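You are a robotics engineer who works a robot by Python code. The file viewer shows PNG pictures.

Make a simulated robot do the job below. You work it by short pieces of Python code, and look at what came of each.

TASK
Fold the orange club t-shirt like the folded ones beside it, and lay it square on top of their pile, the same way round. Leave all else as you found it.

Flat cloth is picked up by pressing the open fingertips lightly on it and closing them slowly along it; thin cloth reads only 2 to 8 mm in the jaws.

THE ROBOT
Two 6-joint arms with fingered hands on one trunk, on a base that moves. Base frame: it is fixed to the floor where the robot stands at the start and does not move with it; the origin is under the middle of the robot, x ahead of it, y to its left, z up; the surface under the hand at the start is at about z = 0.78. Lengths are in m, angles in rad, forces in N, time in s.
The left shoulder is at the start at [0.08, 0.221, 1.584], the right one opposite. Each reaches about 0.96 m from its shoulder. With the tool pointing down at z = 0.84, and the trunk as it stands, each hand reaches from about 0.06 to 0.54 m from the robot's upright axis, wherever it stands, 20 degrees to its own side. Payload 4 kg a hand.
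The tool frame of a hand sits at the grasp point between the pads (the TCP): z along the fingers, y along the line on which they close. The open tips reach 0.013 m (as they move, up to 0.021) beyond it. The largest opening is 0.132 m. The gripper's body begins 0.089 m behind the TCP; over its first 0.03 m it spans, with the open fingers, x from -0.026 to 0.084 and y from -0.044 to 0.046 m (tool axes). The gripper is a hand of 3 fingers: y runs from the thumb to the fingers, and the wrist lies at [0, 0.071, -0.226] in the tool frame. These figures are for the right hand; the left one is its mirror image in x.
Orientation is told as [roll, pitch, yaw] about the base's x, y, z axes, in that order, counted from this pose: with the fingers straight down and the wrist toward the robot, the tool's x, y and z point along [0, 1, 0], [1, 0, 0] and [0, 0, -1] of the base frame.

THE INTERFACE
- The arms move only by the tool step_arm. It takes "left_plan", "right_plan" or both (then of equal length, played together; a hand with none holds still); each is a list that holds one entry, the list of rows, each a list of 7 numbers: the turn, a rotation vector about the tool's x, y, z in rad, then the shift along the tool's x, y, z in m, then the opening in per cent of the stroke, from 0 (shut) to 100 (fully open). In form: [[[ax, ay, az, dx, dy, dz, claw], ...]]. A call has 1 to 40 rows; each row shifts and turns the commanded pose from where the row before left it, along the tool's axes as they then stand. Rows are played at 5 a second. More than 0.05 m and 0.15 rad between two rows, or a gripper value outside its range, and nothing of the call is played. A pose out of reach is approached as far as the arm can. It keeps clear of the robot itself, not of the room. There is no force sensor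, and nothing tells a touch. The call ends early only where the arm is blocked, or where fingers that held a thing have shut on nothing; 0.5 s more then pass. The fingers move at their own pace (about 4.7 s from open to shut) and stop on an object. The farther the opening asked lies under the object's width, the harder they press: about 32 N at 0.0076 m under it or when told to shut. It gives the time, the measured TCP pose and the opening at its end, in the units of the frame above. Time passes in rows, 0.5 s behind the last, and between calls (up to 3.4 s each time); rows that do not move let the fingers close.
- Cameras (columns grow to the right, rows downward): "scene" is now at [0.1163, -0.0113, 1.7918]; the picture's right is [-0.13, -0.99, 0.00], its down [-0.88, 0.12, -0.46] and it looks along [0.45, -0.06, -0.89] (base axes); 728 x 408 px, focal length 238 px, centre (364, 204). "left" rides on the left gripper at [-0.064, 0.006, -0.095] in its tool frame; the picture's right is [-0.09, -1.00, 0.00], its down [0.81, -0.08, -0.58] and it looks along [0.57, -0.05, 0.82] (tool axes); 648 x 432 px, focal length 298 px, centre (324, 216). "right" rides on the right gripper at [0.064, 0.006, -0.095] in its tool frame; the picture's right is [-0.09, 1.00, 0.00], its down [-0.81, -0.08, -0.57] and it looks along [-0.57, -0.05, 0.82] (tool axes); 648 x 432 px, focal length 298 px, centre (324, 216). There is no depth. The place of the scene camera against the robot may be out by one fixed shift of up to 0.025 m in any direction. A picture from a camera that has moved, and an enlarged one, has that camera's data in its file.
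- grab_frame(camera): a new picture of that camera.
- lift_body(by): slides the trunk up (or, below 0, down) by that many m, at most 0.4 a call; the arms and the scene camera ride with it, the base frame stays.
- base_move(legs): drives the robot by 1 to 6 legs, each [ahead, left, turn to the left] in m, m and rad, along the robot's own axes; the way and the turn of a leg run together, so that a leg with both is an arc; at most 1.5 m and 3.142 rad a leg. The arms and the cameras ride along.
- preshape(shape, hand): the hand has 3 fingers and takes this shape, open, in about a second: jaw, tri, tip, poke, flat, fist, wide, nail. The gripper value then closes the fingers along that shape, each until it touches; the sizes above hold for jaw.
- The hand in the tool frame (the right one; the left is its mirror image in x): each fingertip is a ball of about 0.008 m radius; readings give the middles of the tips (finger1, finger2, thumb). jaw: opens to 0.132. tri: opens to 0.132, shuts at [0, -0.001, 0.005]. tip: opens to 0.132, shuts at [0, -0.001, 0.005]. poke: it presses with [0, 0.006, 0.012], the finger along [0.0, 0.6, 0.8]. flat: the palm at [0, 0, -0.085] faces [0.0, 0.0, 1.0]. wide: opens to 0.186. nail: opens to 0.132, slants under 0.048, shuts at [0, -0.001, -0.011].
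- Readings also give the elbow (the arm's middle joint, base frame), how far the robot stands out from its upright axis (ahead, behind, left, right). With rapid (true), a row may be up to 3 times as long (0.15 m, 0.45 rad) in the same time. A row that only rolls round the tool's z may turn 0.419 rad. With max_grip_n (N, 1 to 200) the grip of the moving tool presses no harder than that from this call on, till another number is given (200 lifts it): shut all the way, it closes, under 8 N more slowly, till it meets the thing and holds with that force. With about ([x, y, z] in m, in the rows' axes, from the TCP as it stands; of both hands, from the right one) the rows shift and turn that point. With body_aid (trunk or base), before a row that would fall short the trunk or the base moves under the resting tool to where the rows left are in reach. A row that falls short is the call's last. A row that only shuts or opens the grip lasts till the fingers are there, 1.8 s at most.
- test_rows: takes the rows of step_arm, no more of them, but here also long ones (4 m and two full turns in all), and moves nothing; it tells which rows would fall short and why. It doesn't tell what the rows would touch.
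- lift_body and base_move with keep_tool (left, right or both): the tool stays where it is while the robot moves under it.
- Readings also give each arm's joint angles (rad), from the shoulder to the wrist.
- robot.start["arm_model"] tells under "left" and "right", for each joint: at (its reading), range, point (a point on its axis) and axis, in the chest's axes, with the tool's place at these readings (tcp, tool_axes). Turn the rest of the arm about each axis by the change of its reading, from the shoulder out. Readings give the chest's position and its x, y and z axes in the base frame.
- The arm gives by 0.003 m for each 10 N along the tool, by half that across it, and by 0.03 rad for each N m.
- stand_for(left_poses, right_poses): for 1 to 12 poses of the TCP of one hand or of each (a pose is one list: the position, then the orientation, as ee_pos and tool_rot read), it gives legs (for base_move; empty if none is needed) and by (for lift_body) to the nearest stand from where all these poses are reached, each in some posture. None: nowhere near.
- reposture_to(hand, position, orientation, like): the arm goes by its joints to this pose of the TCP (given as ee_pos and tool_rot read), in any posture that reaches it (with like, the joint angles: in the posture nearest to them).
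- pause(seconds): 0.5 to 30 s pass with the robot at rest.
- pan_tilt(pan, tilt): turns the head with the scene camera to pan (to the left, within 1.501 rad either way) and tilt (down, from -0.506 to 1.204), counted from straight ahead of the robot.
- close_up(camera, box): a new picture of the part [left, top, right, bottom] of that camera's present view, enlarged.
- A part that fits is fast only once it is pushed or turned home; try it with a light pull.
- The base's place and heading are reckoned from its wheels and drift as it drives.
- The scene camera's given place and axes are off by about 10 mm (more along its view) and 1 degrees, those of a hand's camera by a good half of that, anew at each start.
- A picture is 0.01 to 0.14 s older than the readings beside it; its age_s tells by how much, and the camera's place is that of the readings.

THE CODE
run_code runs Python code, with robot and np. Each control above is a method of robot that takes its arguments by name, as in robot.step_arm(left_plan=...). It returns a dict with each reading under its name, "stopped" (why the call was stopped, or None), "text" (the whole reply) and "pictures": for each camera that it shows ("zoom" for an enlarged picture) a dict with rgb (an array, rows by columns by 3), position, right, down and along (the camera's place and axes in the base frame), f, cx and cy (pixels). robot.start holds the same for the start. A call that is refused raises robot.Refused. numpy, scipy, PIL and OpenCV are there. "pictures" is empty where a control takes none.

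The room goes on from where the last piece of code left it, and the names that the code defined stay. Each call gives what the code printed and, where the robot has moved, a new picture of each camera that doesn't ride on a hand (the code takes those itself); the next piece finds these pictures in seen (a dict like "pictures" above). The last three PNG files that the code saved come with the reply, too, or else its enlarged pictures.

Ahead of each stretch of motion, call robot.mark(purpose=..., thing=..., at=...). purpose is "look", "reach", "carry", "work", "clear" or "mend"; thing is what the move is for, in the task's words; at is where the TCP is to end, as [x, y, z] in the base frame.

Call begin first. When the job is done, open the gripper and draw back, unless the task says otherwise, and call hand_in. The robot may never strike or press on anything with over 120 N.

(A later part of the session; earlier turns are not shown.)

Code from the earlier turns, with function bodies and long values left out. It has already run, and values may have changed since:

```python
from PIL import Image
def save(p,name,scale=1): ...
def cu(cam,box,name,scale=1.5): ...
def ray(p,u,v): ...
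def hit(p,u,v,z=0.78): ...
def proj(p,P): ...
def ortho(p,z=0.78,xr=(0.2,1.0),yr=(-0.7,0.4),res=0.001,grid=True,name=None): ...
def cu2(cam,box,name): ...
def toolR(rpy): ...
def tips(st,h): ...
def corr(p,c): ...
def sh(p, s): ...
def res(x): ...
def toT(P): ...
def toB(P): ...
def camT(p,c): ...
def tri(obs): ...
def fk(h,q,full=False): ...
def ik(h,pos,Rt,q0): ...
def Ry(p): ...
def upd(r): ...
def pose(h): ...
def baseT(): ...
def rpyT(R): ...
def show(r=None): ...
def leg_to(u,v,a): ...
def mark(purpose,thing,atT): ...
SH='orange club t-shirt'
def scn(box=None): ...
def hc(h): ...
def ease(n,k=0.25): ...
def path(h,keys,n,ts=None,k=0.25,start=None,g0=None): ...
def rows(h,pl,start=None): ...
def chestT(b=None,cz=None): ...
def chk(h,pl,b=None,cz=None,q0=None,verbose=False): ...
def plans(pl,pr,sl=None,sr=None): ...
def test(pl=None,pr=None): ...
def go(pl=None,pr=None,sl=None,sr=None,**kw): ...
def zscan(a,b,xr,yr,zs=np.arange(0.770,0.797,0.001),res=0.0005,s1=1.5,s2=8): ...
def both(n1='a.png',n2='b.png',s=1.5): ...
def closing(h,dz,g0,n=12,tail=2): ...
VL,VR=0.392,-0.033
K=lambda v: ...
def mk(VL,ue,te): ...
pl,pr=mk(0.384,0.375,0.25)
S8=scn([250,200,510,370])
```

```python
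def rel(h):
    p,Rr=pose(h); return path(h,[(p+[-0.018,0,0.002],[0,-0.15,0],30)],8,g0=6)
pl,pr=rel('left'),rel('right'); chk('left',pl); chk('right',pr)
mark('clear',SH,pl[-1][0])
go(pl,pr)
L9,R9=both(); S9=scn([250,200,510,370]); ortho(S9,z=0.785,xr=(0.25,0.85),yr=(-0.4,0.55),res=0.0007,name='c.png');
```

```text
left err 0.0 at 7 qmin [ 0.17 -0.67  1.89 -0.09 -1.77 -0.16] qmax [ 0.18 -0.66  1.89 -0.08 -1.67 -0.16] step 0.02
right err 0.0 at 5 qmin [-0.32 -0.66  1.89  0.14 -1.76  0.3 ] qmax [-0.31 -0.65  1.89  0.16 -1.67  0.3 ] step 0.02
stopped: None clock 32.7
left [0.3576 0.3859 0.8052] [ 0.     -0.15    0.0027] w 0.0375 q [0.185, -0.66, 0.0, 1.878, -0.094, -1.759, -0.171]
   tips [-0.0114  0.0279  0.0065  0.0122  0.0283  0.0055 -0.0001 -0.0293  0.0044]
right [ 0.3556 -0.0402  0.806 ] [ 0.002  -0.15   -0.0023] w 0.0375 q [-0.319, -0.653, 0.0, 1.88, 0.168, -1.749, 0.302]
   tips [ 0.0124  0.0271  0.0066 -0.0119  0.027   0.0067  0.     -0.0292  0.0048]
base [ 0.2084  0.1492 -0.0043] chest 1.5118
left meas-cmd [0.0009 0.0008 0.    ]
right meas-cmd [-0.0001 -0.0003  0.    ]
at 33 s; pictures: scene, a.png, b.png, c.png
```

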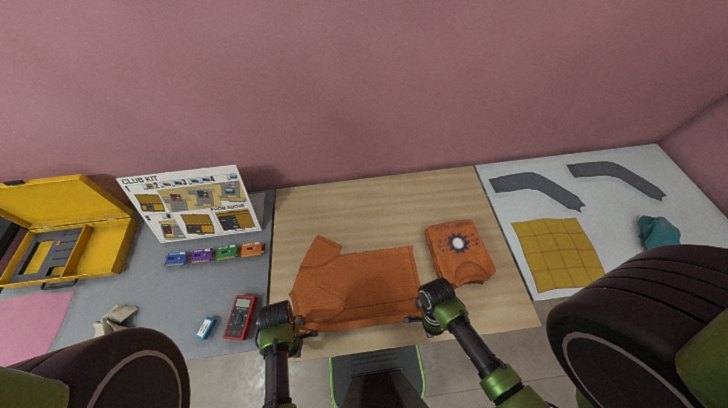

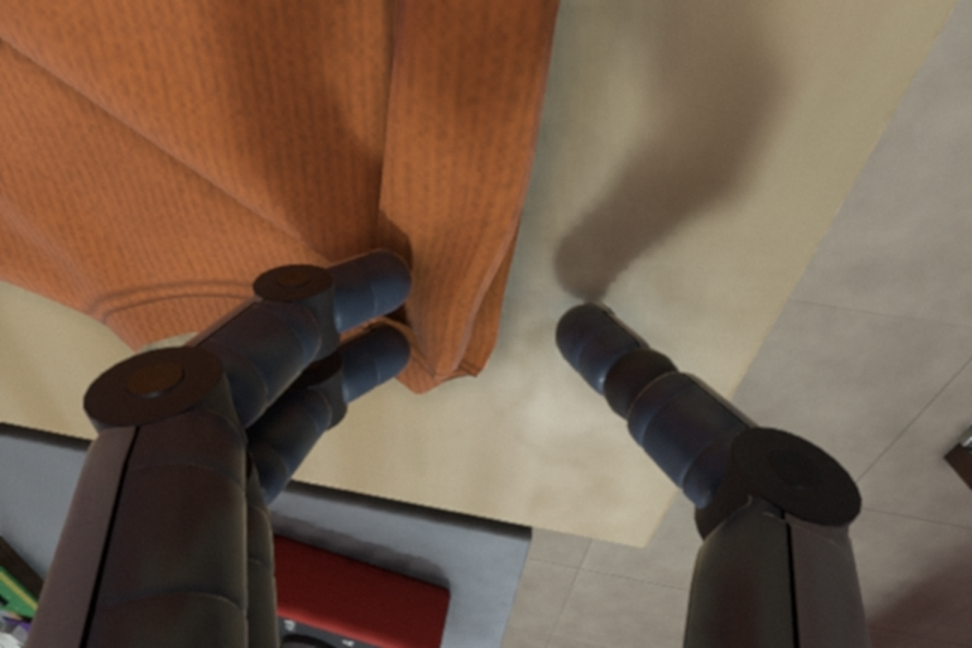

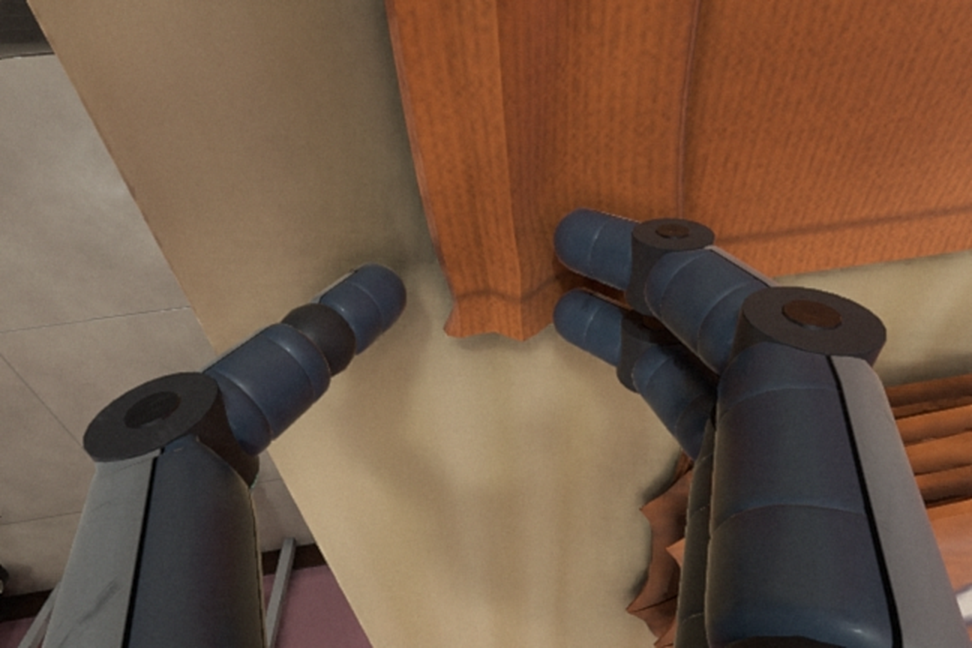

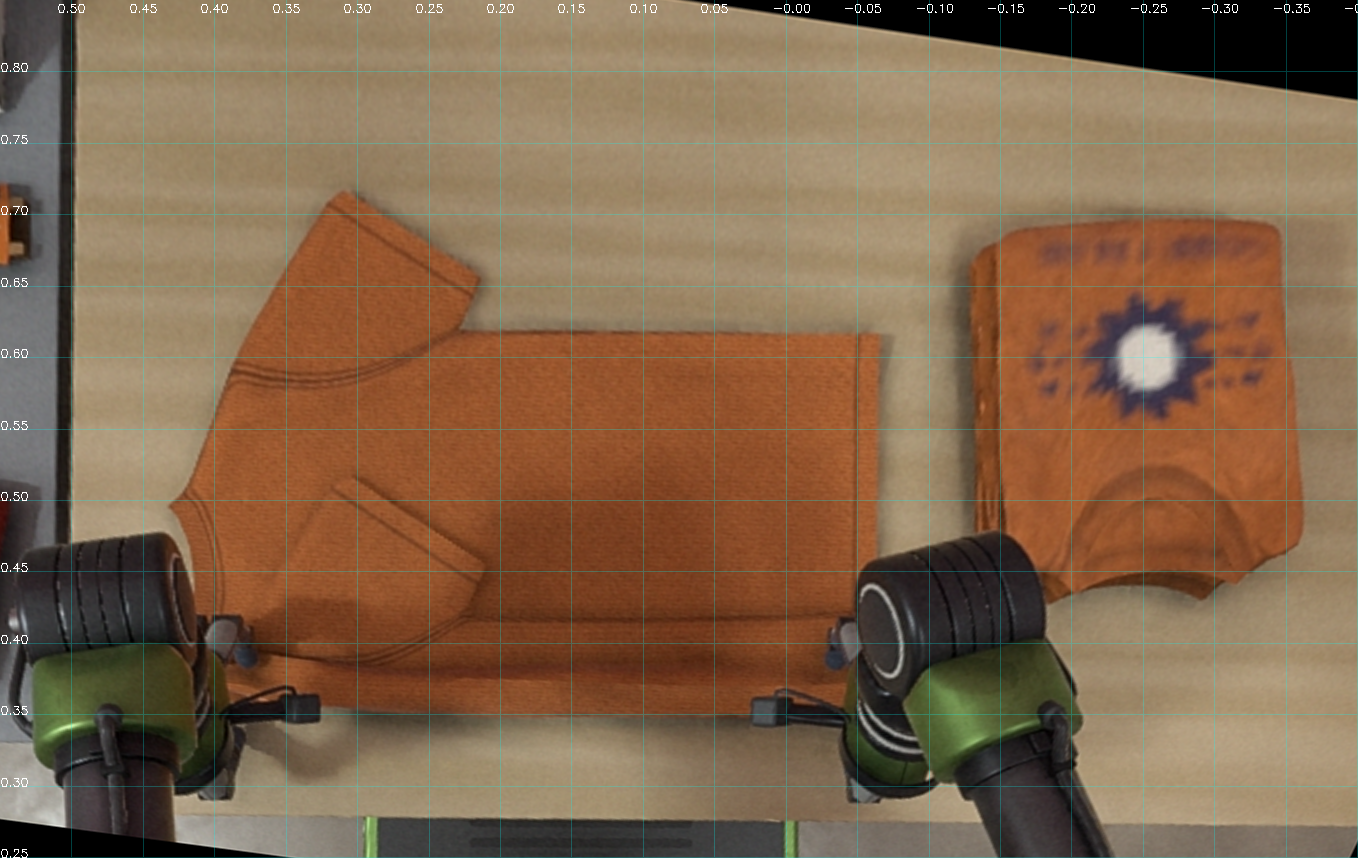

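```python
def br(h):
    p,Rr=pose(h); v=p[1]+(-0.004 if h=='left' else 0)
    return path(h,[([0.345,v,0.8035],[0,-0.03,0],30),([0.325,v,0.8035],[0,-0.03,0],30),([0.318,v,0.812],[0,-0.05,0],30),([0.325,v,0.84],[0,-0.2,0],30)],12,ts=[1,2.3,3,4],k=0.15)
pl,pr=br('left'),br('right'); chk('left',pl); chk('right',pr); test(pl,pr)
mark('work',SH,pl[-1][0])
go(pl,pr)
L9,R9=both(); S9=scn([250,200,510,370]); ortho(S9,z=0.785,xr=(0.25,0.85),yr=(-0.4,0.55),res=0.0007,name='c.png');
```

```text
left err 0.0 at 0 qmin [ 0.13 -0.81  1.85 -0.11 -1.89 -0.22] qmax [ 0.23 -0.62  2.05 -0.08 -1.73 -0.12] step 0.05
right err 0.0 at 0 qmin [-0.48 -0.78  1.84  0.16 -1.88  0.27] qmax [-0.27 -0.6   2.04  0.23 -1.71  0.46] step 0.05
left hand would fall short: row 10 (row 10: the arm would meet the robot's body; short by 0.003 m and 0.017 rad; no clear posture reaches the last pose from here; it does with the base 0.1 m ahead and 0.0 to the left; it does with the tool turned by [0.227, 0.105, 0.035] rad about the base axes; with body_aid the robot looks for a place from which the rows are in reach)
left fingertips at the last pose, as now bent (base frame): [[0.458, 0.226, 0.84], [0.467, 0.248, 0.84], [0.41, 0.256, 0.831]]
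right fingertips at the last pose, as now bent (base frame): [[0.321, -0.147, 0.84], [0.313, -0.17, 0.84], [0.265, -0.14, 0.831]]
stopped: None clock 35.2
left [0.3182 0.3811 0.8199] [ 0.004  -0.098  -0.0043] w 0.0375 q [0.18, -0.74, 0.0, 1.944, -0.106, -1.796, -0.171]
   tips [-0.0114  0.0279  0.0065  0.0122  0.0283  0.0055 -0.0001 -0.0293  0.0044]
right [ 0.3186 -0.0404  0.8229] [ 0.     -0.12   -0.0023] w 0.0378 q [-0.436, -0.738, 0.0, 1.957, 0.236, -1.749, 0.414]
   tips [ 0.0124  0.0271  0.0066 -0.0119  0.027   0.0067  0.     -0.0292  0.0048]
base [ 0.2084  0.1492 -0.0043] chest 1.5118
left meas-cmd [-0.0068 -0.0008 -0.0201]
right meas-cmd [-0.0064 -0.0003 -0.0171]
at 35 s; pictures: scene, a.png, b.png, c.png
```

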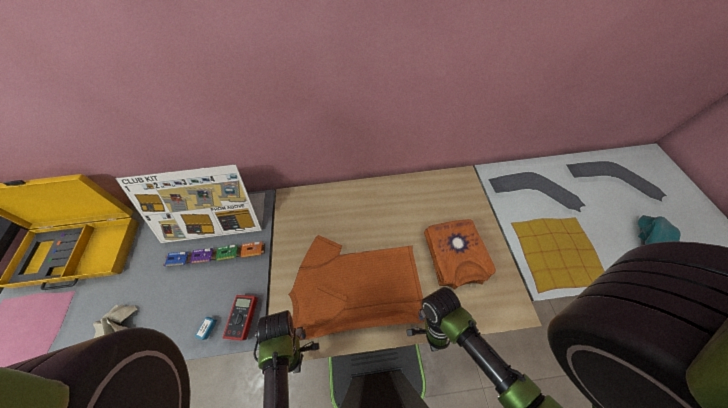

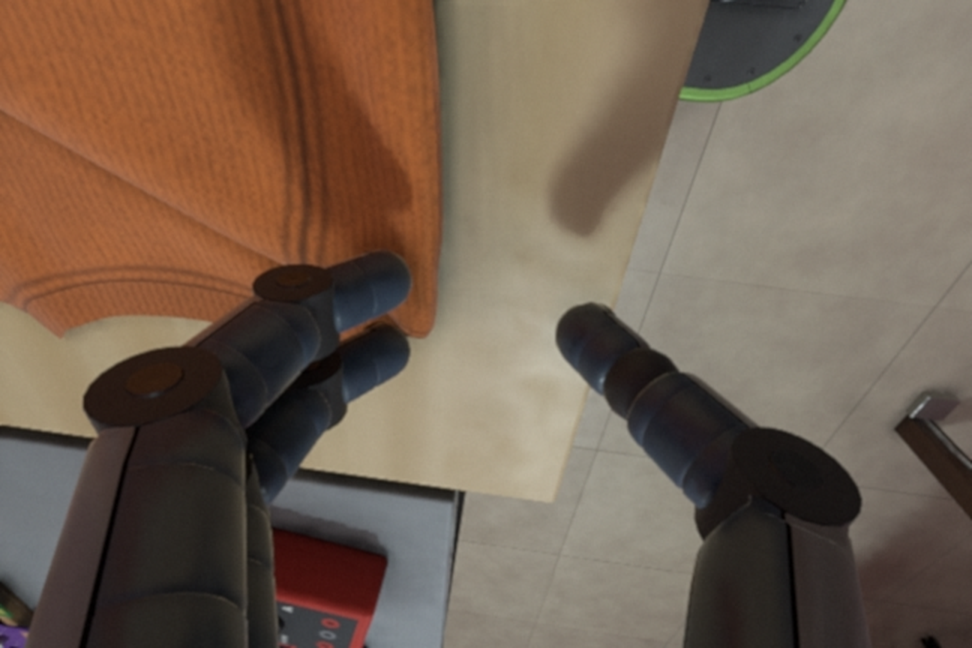

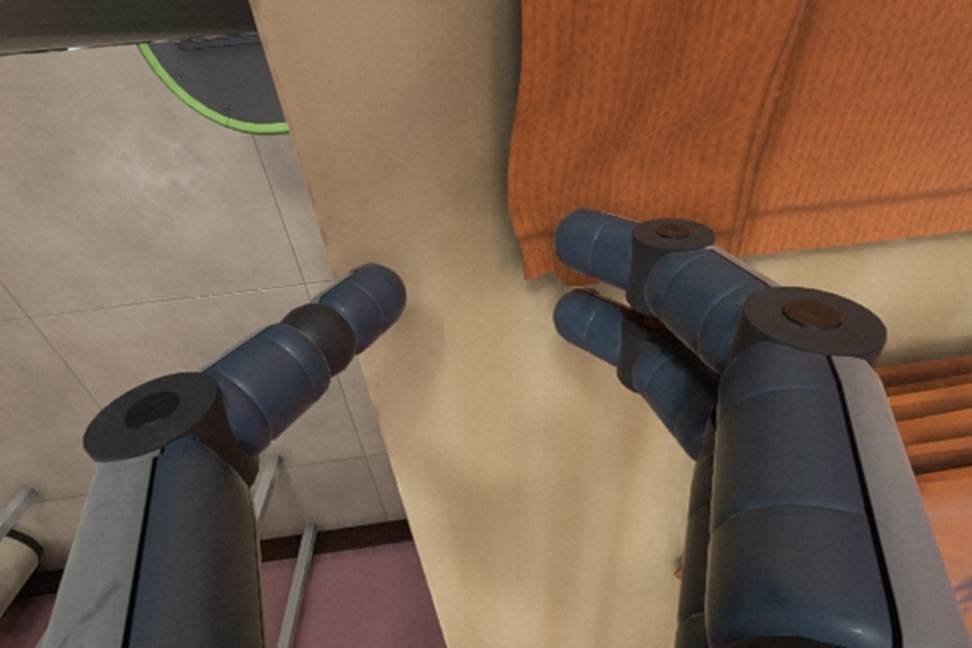

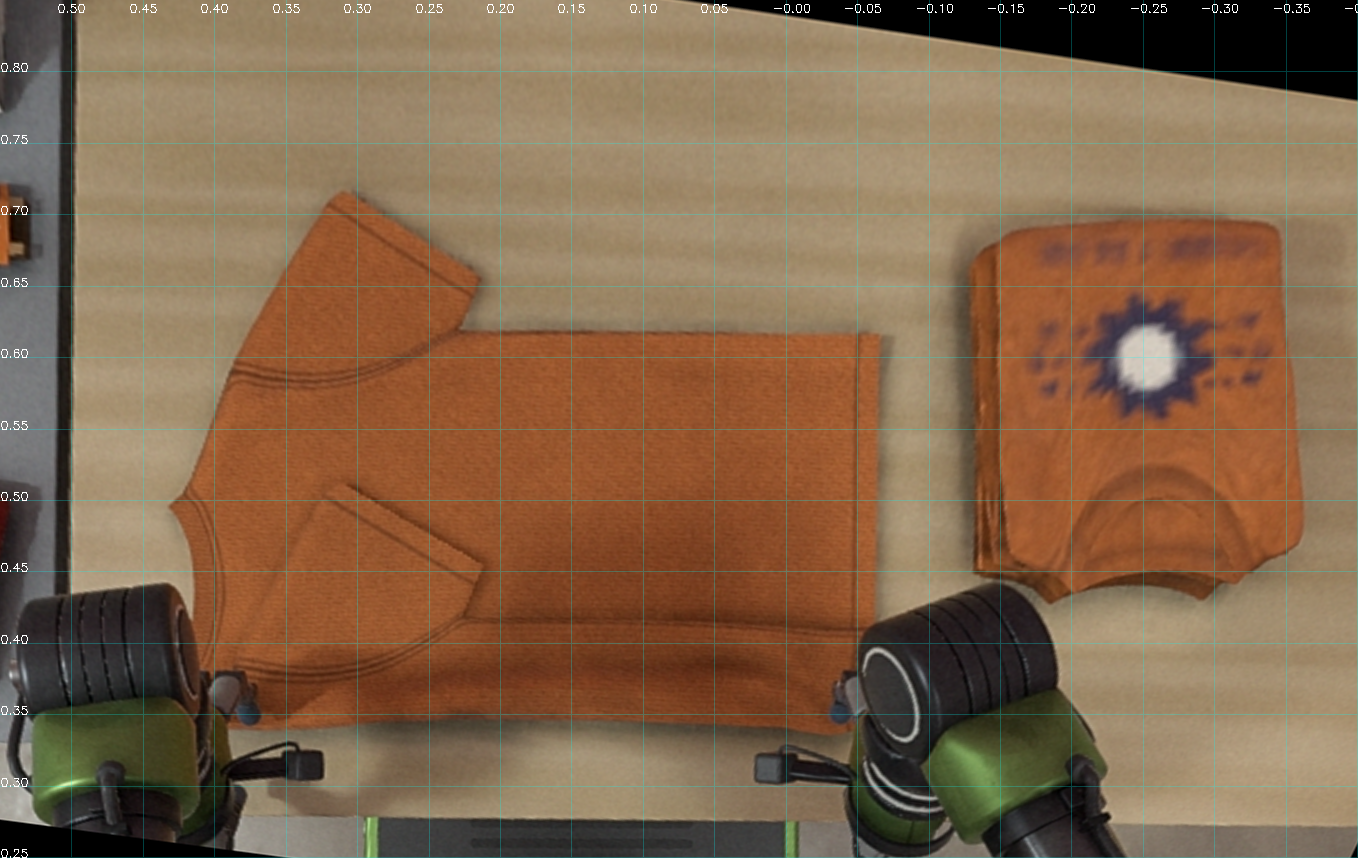

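```python
def ok(pl=None,pr=None):
    t=robot.test_rows(**plans(pl,pr))['text']; good=t.startswith('every row')
    if not good: print('TEST:',t[:600])
    return good
for cz in (1.53,1.542,1.555):
    print(cz)
    chk('left',[(np.array([0.682,0.305,0.7935]),toolR([0,-0.03,0]),0)],cz=cz,q0=[0,.3,0,1,0,-1.8,0]); chk('right',[(np.array([0.59,-0.04,0.7965]),toolR([0,-0.03,0]),0)],cz=cz,q0=[0,.3,0,1,0,-1.8,0])
mark('reach',SH,[0.682,0.305,0.7935])
r=upd(robot.lift_body(by=0.028)); show(r)
pl=path('left',[([0.42,0.36,0.858],[0,-0.2,0],20),([0.60,0.32,0.84],[0,-0.15,0],20),([0.682,0.305,0.812],[0,-0.04,0],20)],14)
pr=path('right',[([0.40,-0.04,0.856],[0,-0.2,0],18),([0.53,-0.04,0.838],[0,-0.15,0],18),([0.594,-0.04,0.812],[0,-0.06,0],18)],14)
chk('left',pl); chk('right',pr)
if ok(pl,pr):
    go(pl,pr)
    L10,R10=both()
    ims=[ortho(L10,0.783,(0.56,0.78),(0.20,0.42),0.0004),ortho(R10,0.783,(0.48,0.70),(-0.15,0.07),0.0004)]
    Image.fromarray(np.hstack([i[:549,:549] for i in ims])).save('c.png')
```

```text
1.53
left err 0.0 at 0 qmin [-0.14  0.33  0.85  0.09 -1.85  0.14] qmax [-0.14  0.33  0.85  0.09 -1.85  0.14] step 0
right err 0.0 at 0 qmin [-0.09  0.03  1.27  0.06 -1.96  0.09] qmax [-0.09  0.03  1.27  0.06 -1.96  0.09] step 0
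1.542
left err 0.0 at 0 qmin [-0.14  0.36  0.77  0.09 -1.79  0.13] qmax [-0.14  0.36  0.77  0.09 -1.79  0.13] step 0
right err 0.0 at 0 qmin [-0.09  0.04  1.21  0.06 -1.92  0.09] qmax [-0.09  0.04  1.21  0.06 -1.92  0.09] step 0
1.555
left err 0.0 at 0 qmin [-0.14  0.4   0.66  0.09 -1.72  0.13] qmax [-0.14  0.4   0.66  0.09 -1.72  0.13] step 0
right err 0.0 at 0 qmin [-0.09  0.06  1.15  0.06 -1.88  0.08] qmax [-0.09  0.06  1.15  0.06 -1.88  0.08] step 0
stopped: None clock 36.2
left [0.3186 0.3815 0.8476] [ 0.004  -0.098  -0.0043] w 0.0375 q [0.18, -0.74, 0.0, 1.941, -0.106, -1.794, -0.171]
   tips [-0.0114  0.0279  0.0065  0.0122  0.0283  0.0055 -0.0001 -0.0293  0.0044]
right [ 0.3191 -0.04    0.8504] [-0.     -0.122  -0.0013] w 0.0378 q [-0.435, -0.737, 0.0, 1.953, 0.234, -1.745, 0.412]
   tips [ 0.0124  0.0271  0.0066 -0.0119  0.027   0.0067  0.     -0.0292  0.0048]
base [ 0.2084  0.1492 -0.0043] chest 1.5402
left err 0.0 at 5 qmin [-0.13 -0.72  0.88 -0.09 -1.98 -0.14] qmax [ 0.14  0.33  1.95  0.09 -1.82  0.14] step 0.19
right err 0.0 at 10 qmin [-0.4  -0.72  1.28  0.06 -1.97  0.1 ] qmax [-0.1   0.03  1.96  0.22 -1.77  0.38] step 0.11
stopped: None clock 40.5
left [0.6824 0.3051 0.813 ] [-0.002  -0.04    0.0027] w 0.0264 q [-0.129, 0.305, 0.0, 0.92, 0.089, -1.874, 0.133]
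   tips [-0.0124  0.0222  0.0049  0.0122  0.0196  0.0048  0.0001 -0.0226  0.0037]
right [ 0.5944 -0.039   0.8125] [-0.     -0.059   0.0007] w 0.0237 q [-0.103, 0.016, 0.0, 1.3, 0.063, -1.95, 0.103]
   tips [ 0.0122  0.0198  0.0041 -0.0123  0.0191  0.0051 -0.0001 -0.0214  0.0045]
base [ 0.2084  0.1492 -0.0043] chest 1.5401
left meas-cmd [0.0004 0.0001 0.001 ]
right meas-cmd [0.0004 0.001  0.0005]
at 40 s; pictures: scene, a.png, b.png, c.png
```

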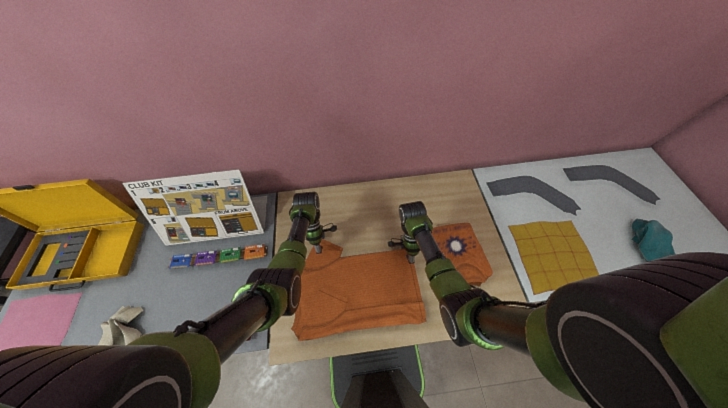

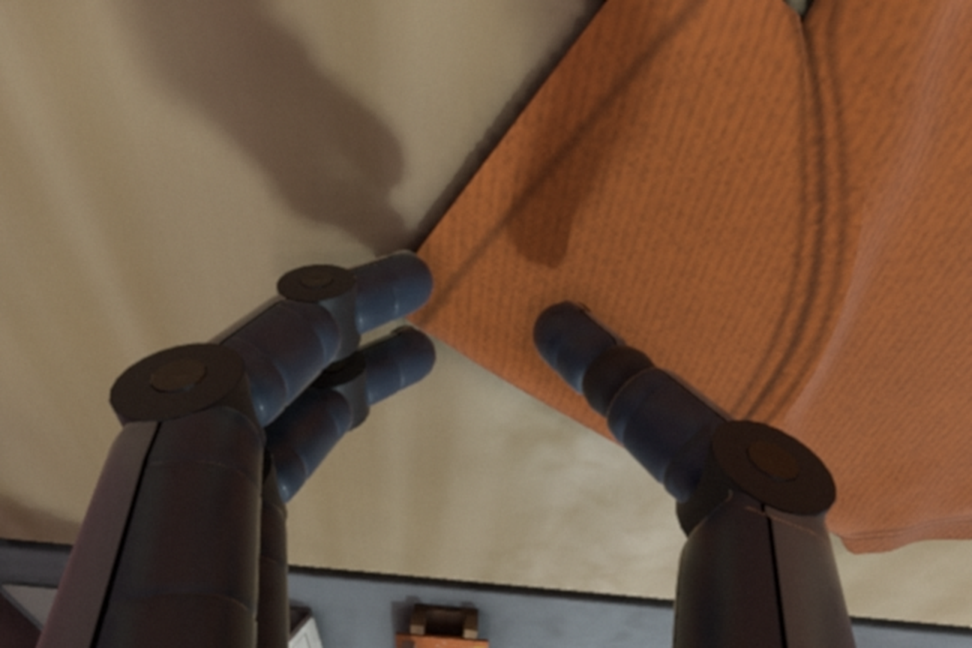

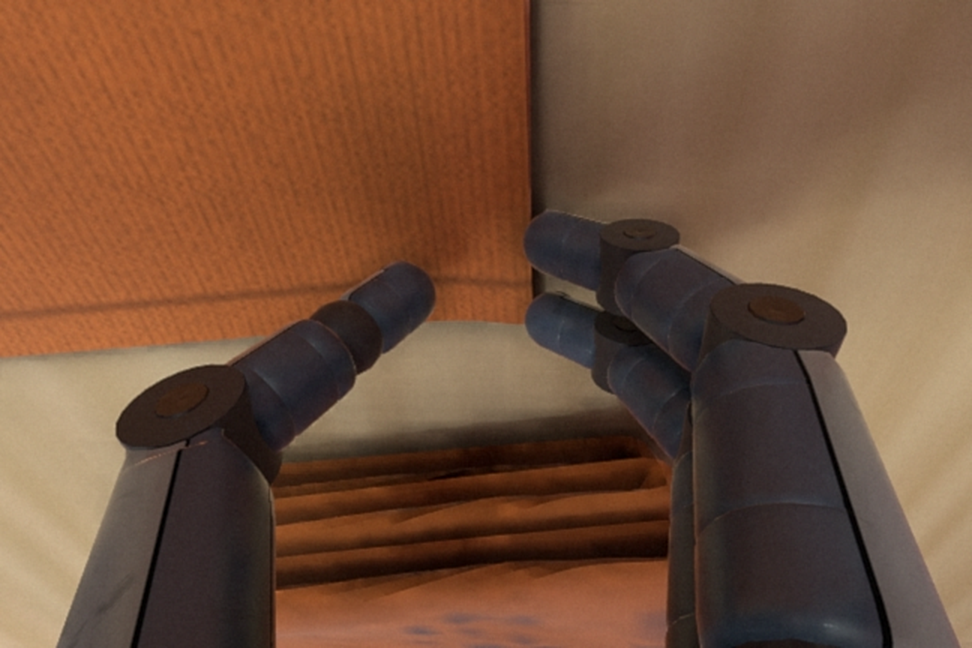

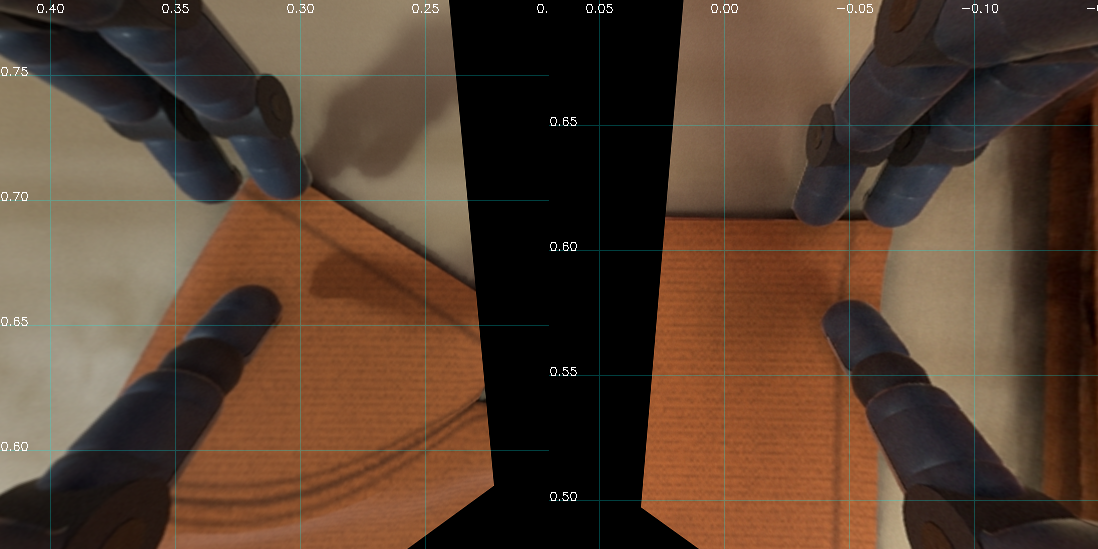

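```python
S10=scn([270,220,470,360]); ortho(S10,z=0.785,xr=(0.27,0.77),yr=(-0.2,0.5),res=0.0005,name='a.png'); save(S10,'b.png',1.5)
```

```text
at 40 s; pictures: a.png, b.png
```

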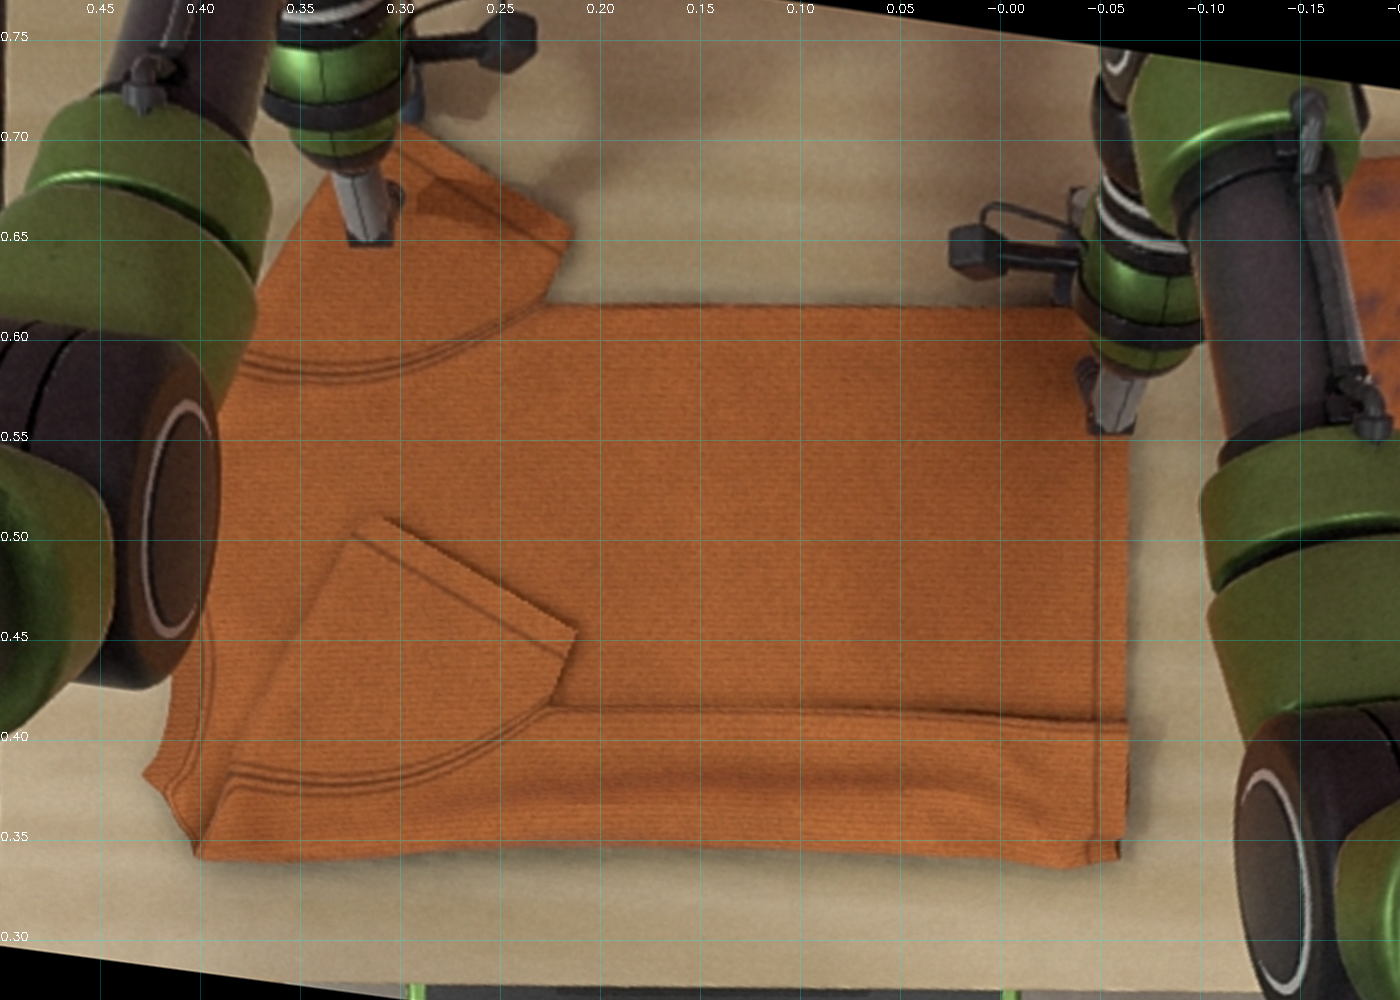

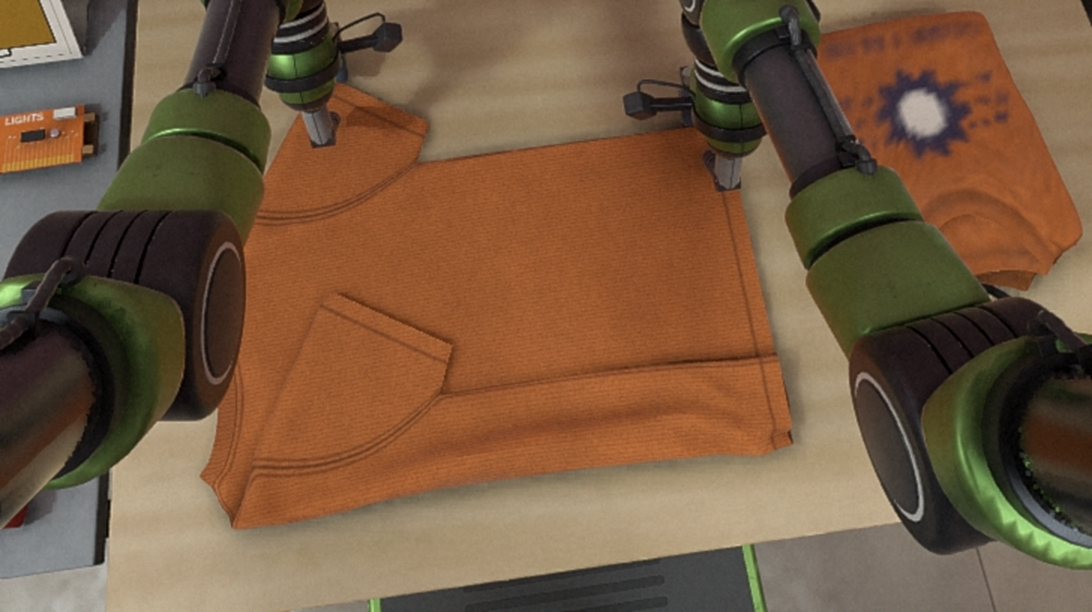

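```python
def pinch(h,P,rpy,g0,shift,zc=0.7935,dz=0.002,nd=5,nc=9,tail=2):
    pl=path(h,[([P[0],P[1],zc],rpy,g0)],nd); p,Rr,_=pl[-1]
    pl.append((p,Rr,g0))
    for i in range(nc+tail):
        t=min(1,(i+1)/nc); ts=min(1,max(0,i/nc))
        pl.append((p+np.array(shift)*ts+[0,0,-dz*t],Rr,g0*(1-t)))
    return pl
pl=pinch('left',(0.680,0.305),[0,-0.02,0],20,(-0.013,0,0)); pr=pinch('right',(0.5915,-0.040),[0,-0.01,0],18,(-0.011,0,0))
chk('left',pl); chk('right',pr)
mark('reach',SH,pl[-1][0])
if ok(pl,pr):
    go(pl,pr); L11,R11=both()
```

```text
left err 0.0 at 3 qmin [-0.13  0.32  0.76  0.09 -1.87  0.12] qmax [-0.13  0.37  0.89  0.09 -1.8   0.13] step 0.04
right err 0.0 at 15 qmin [-0.1   0.03  1.17  0.06 -1.95  0.09] qmax [-0.1   0.07  1.28  0.06 -1.93  0.1 ] step 0.03
stopped: None clock 44.5
left [0.6684 0.3053 0.793 ] [-0.002  -0.026   0.0027] w 0.0054 q [-0.133, 0.309, 0.0, 0.846, 0.089, -1.819, 0.129]
   tips [-0.0116  0.0058  0.0029  0.0118  0.0019  0.0007  0.0004 -0.0015 -0.0007]
right [ 0.5811 -0.0402  0.793 ] [-0.002  -0.012   0.0007] w 0.0072 q [-0.103, 0.037, 0.0, 1.206, 0.063, -1.923, 0.099]
   tips [ 0.0117  0.0061  0.0031 -0.0119  0.0064  0.0033  0.0002 -0.0052  0.0001]
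base [ 0.2084  0.1492 -0.0043] chest 1.5401
left meas-cmd [0.0014 0.0003 0.0015]
right meas-cmd [ 0.0006 -0.0002  0.0015]
at 45 s; pictures: scene, a.png, b.png
```

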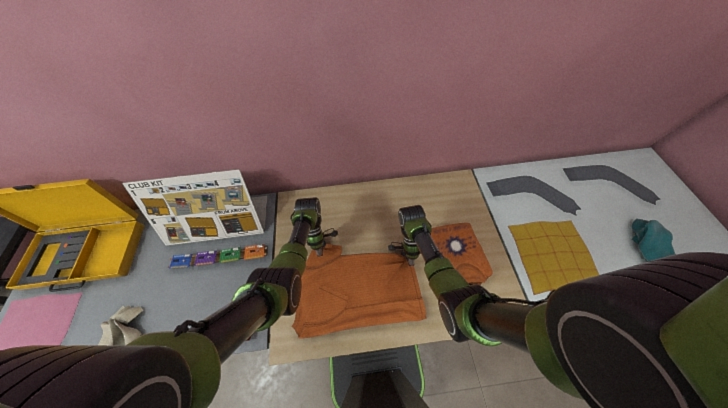

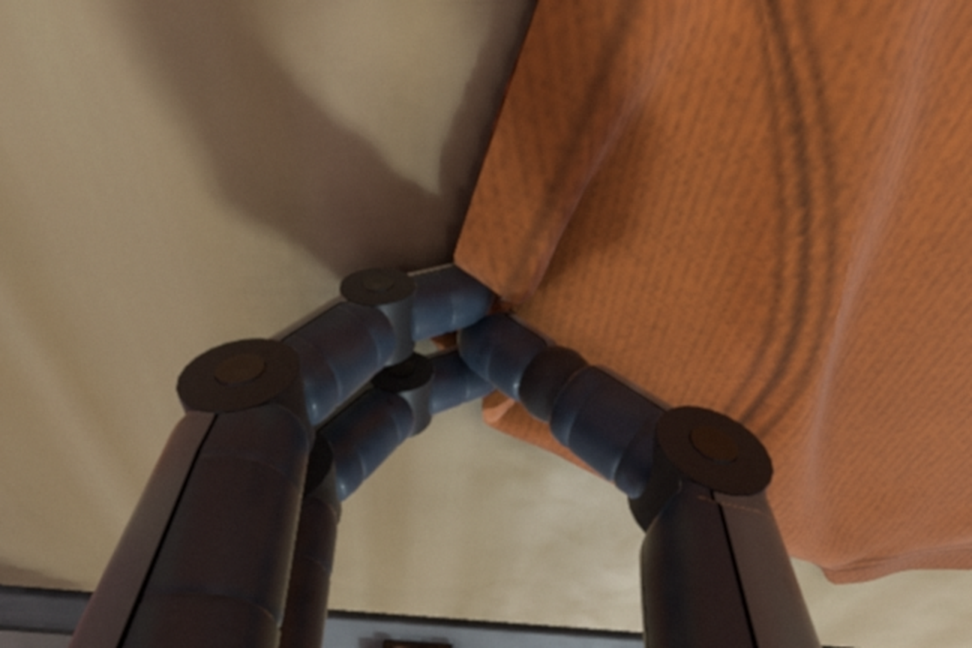

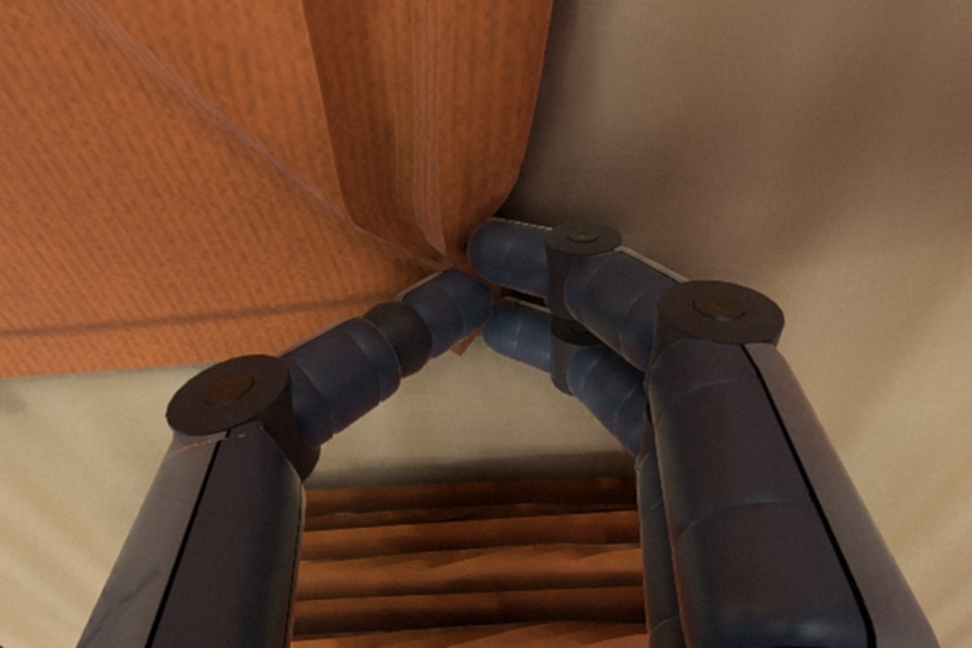

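```python
def arc(u_s,u_e,H,v,a0,a1,n,t0,t1,z0=0.793,z1=0.803,k=0.25):
    out=[]
    for s in ease(n,k):
        a=a0+(a1-a0)*s; f=a/np.pi
        out.append((np.array([(u_s+u_e)/2+(u_s-u_e)/2*np.cos(a),v,z0+(z1-z0)*f+H*np.sin(a)]),toolR([0,-(t0+(t1-t0)*s),0]),0))
    return out
pl=arc(0.668,0.425,0.105,0.305,0,0.7,6,0.03,0.2); pr=arc(0.581,0.510,0.030,-0.040,0,0.7,6,0.012,0.1)
chk('left',pl); chk('right',pr)
mark('work',SH,[0.425,0.305,0.805])
if ok(pl,pr):
    go(pl,pr); L12,R12=both(); z=cu('scene',[270,220,470,360],'c.png')
```

```text
left err 0.0 at 1 qmin [-0.16  0.02  0.92  0.08 -1.98  0.14] qmax [-0.14  0.28  1.47  0.09 -1.85  0.18] step 0.14
right err 0.0 at 5 qmin [-0.11 -0.07  1.22  0.06 -1.94  0.1 ] qmax [-0.1   0.03  1.41  0.06 -1.93  0.11] step 0.04
stopped: None clock 46.3
left [0.6385 0.3048 0.8619] [-0.002  -0.19   -0.0043] w 0.0045 q [-0.159, 0.014, 0.0, 1.468, 0.084, -1.981, 0.171]
   tips [-0.0115  0.0051  0.0023  0.0118  0.0019  0.0007  0.0004 -0.0015 -0.0007]
right [ 0.5722 -0.0394  0.8134] [-0.     -0.098   0.0007] w 0.0066 q [-0.11, -0.072, 0.0, 1.403, 0.065, -1.929, 0.11]
   tips [ 0.0117  0.0061  0.0031 -0.0119  0.0064  0.0033  0.0002 -0.0052  0.0001]
base [ 0.2084  0.1492 -0.0043] chest 1.5401
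left meas-cmd [-0.0009 -0.0002 -0.001 ]
right meas-cmd [-0.0005  0.0006 -0.0012]
at 47 s; pictures: scene, a.png, b.png, c.png
```

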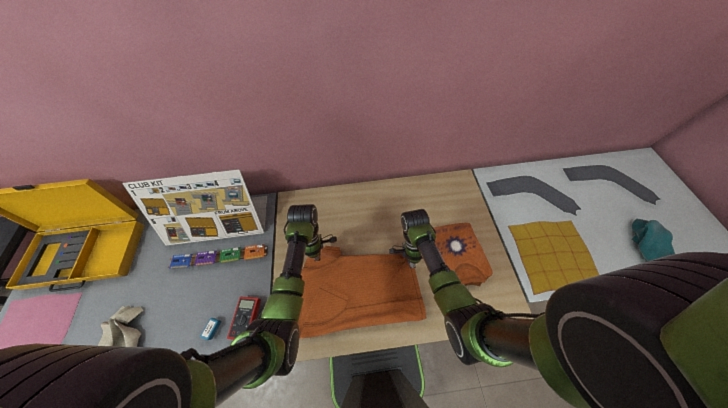

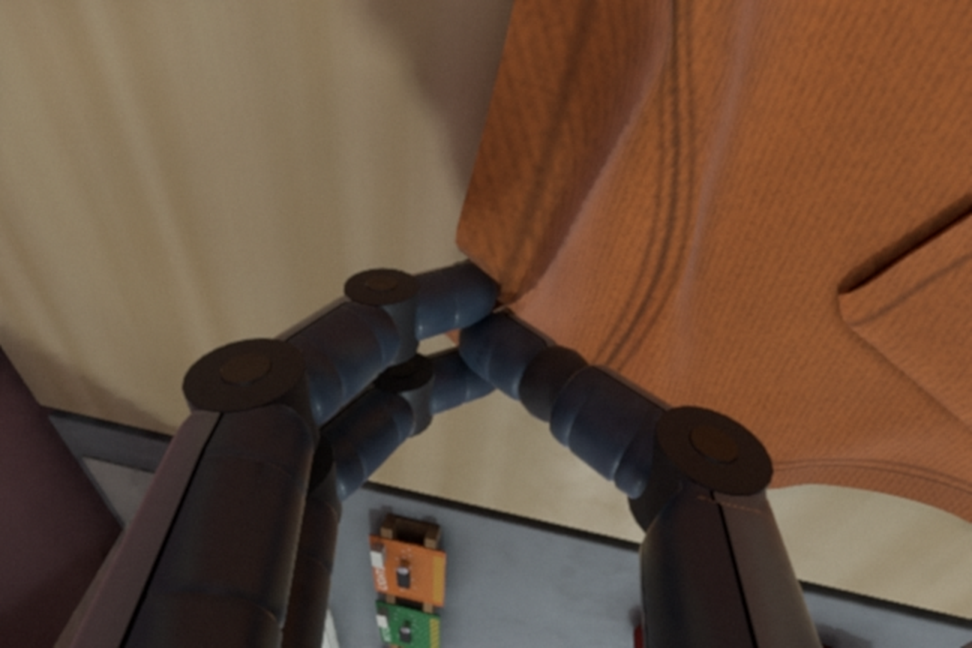

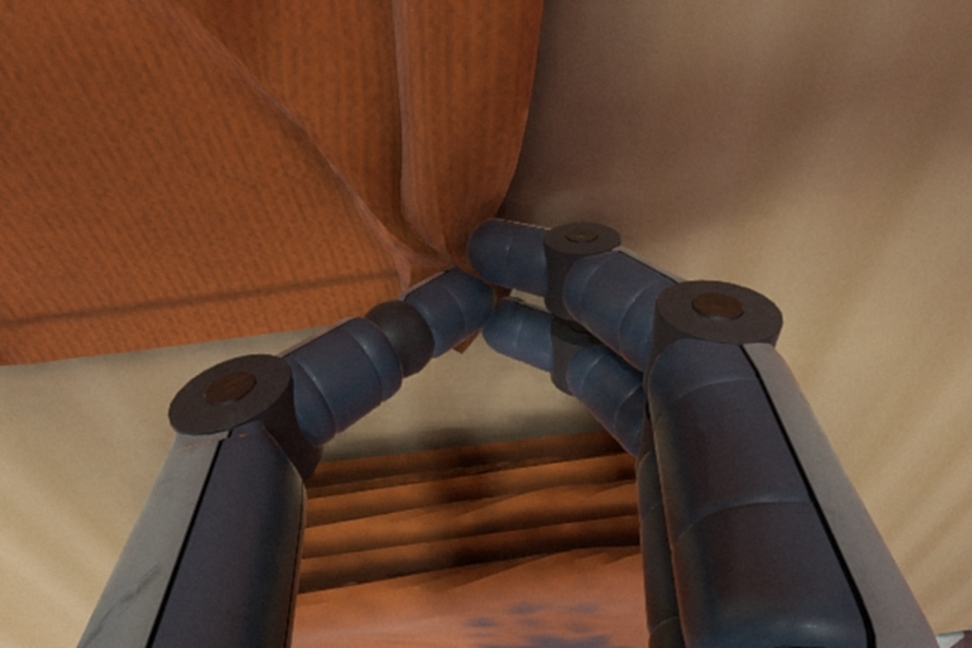

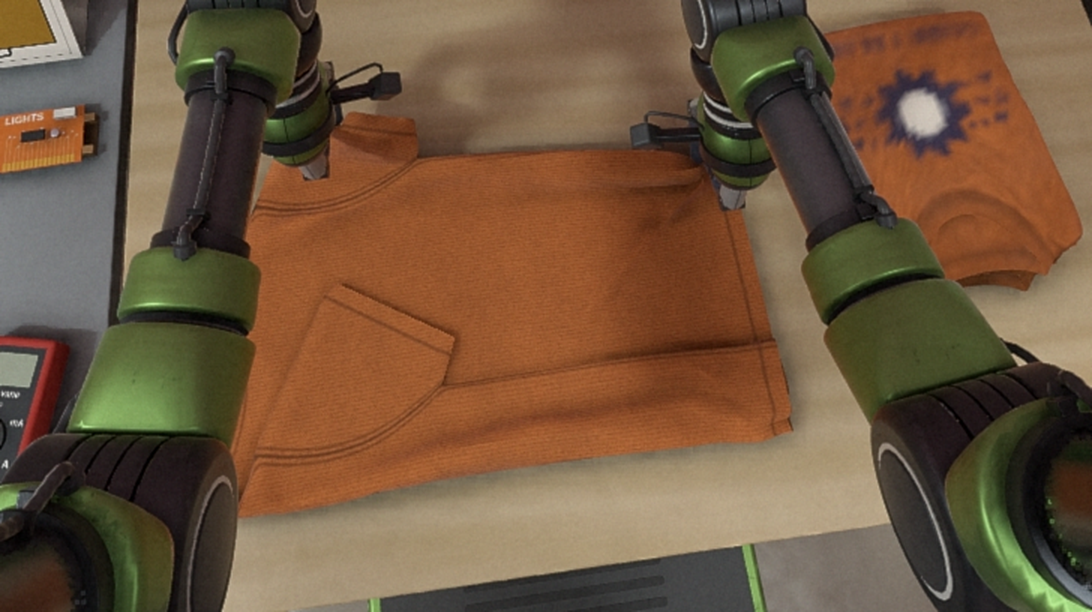

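```python
pl=path('left',[([0.60,0.307,0.892],[0,-0.35,0],0),([0.545,0.308,0.902],[0,-0.42,0],0),([0.485,0.308,0.880],[0,-0.42,0],0),([0.447,0.308,0.838],[0,-0.4,0],0)],12)
pr=path('right',[([0.560,-0.041,0.827],[0,-0.2,0],0),([0.543,-0.042,0.833],[0,-0.3,0],0),([0.522,-0.042,0.828],[0,-0.38,0],0),([0.508,-0.042,0.818],[0,-0.4,0],0)],12)
chk('left',pl); chk('right',pr)
if ok(pl,pr):
    go(pl,pr); L13,R13=both(); S13=scn([270,220,470,360]); ortho(S13,z=0.787,xr=(0.27,0.70),yr=(-0.2,0.5),res=0.0005,name='c.png')
```

```text
left err 0.0 at 5 qmin [-0.4  -0.57  1.51  0.07 -1.99  0.18] qmax [-0.16 -0.    1.98  0.12 -1.58  0.39] step 0.13
right err 0.0 at 11 qmin [-0.17 -0.42  1.42  0.05 -1.93  0.11] qmax [-0.11 -0.08  1.73  0.06 -1.6   0.16] step 0.06
stopped: None clock 49.6
left [0.4464 0.3079 0.8372] [-0.002  -0.408   0.0027] w 0.0045 q [-0.407, -0.574, 0.0, 1.861, 0.117, -1.553, 0.394]
   tips [-0.0115  0.0051  0.0023  0.0118  0.0019  0.0007  0.0004 -0.0015 -0.0007]
right [ 0.5071 -0.0421  0.8185] [-0.004  -0.396   0.0027] w 0.0066 q [-0.171, -0.419, 0.0, 1.719, 0.047, -1.597, 0.161]
   tips [ 0.0117  0.0061  0.0031 -0.0119  0.0064  0.0033  0.0002 -0.0052  0.0001]
base [ 0.2084  0.1492 -0.0043] chest 1.5401
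left meas-cmd [-0.0006 -0.0001 -0.0008]
right meas-cmd [-0.0009 -0.0001  0.0005]
at 50 s; pictures: scene, a.png, b.png, c.png
```

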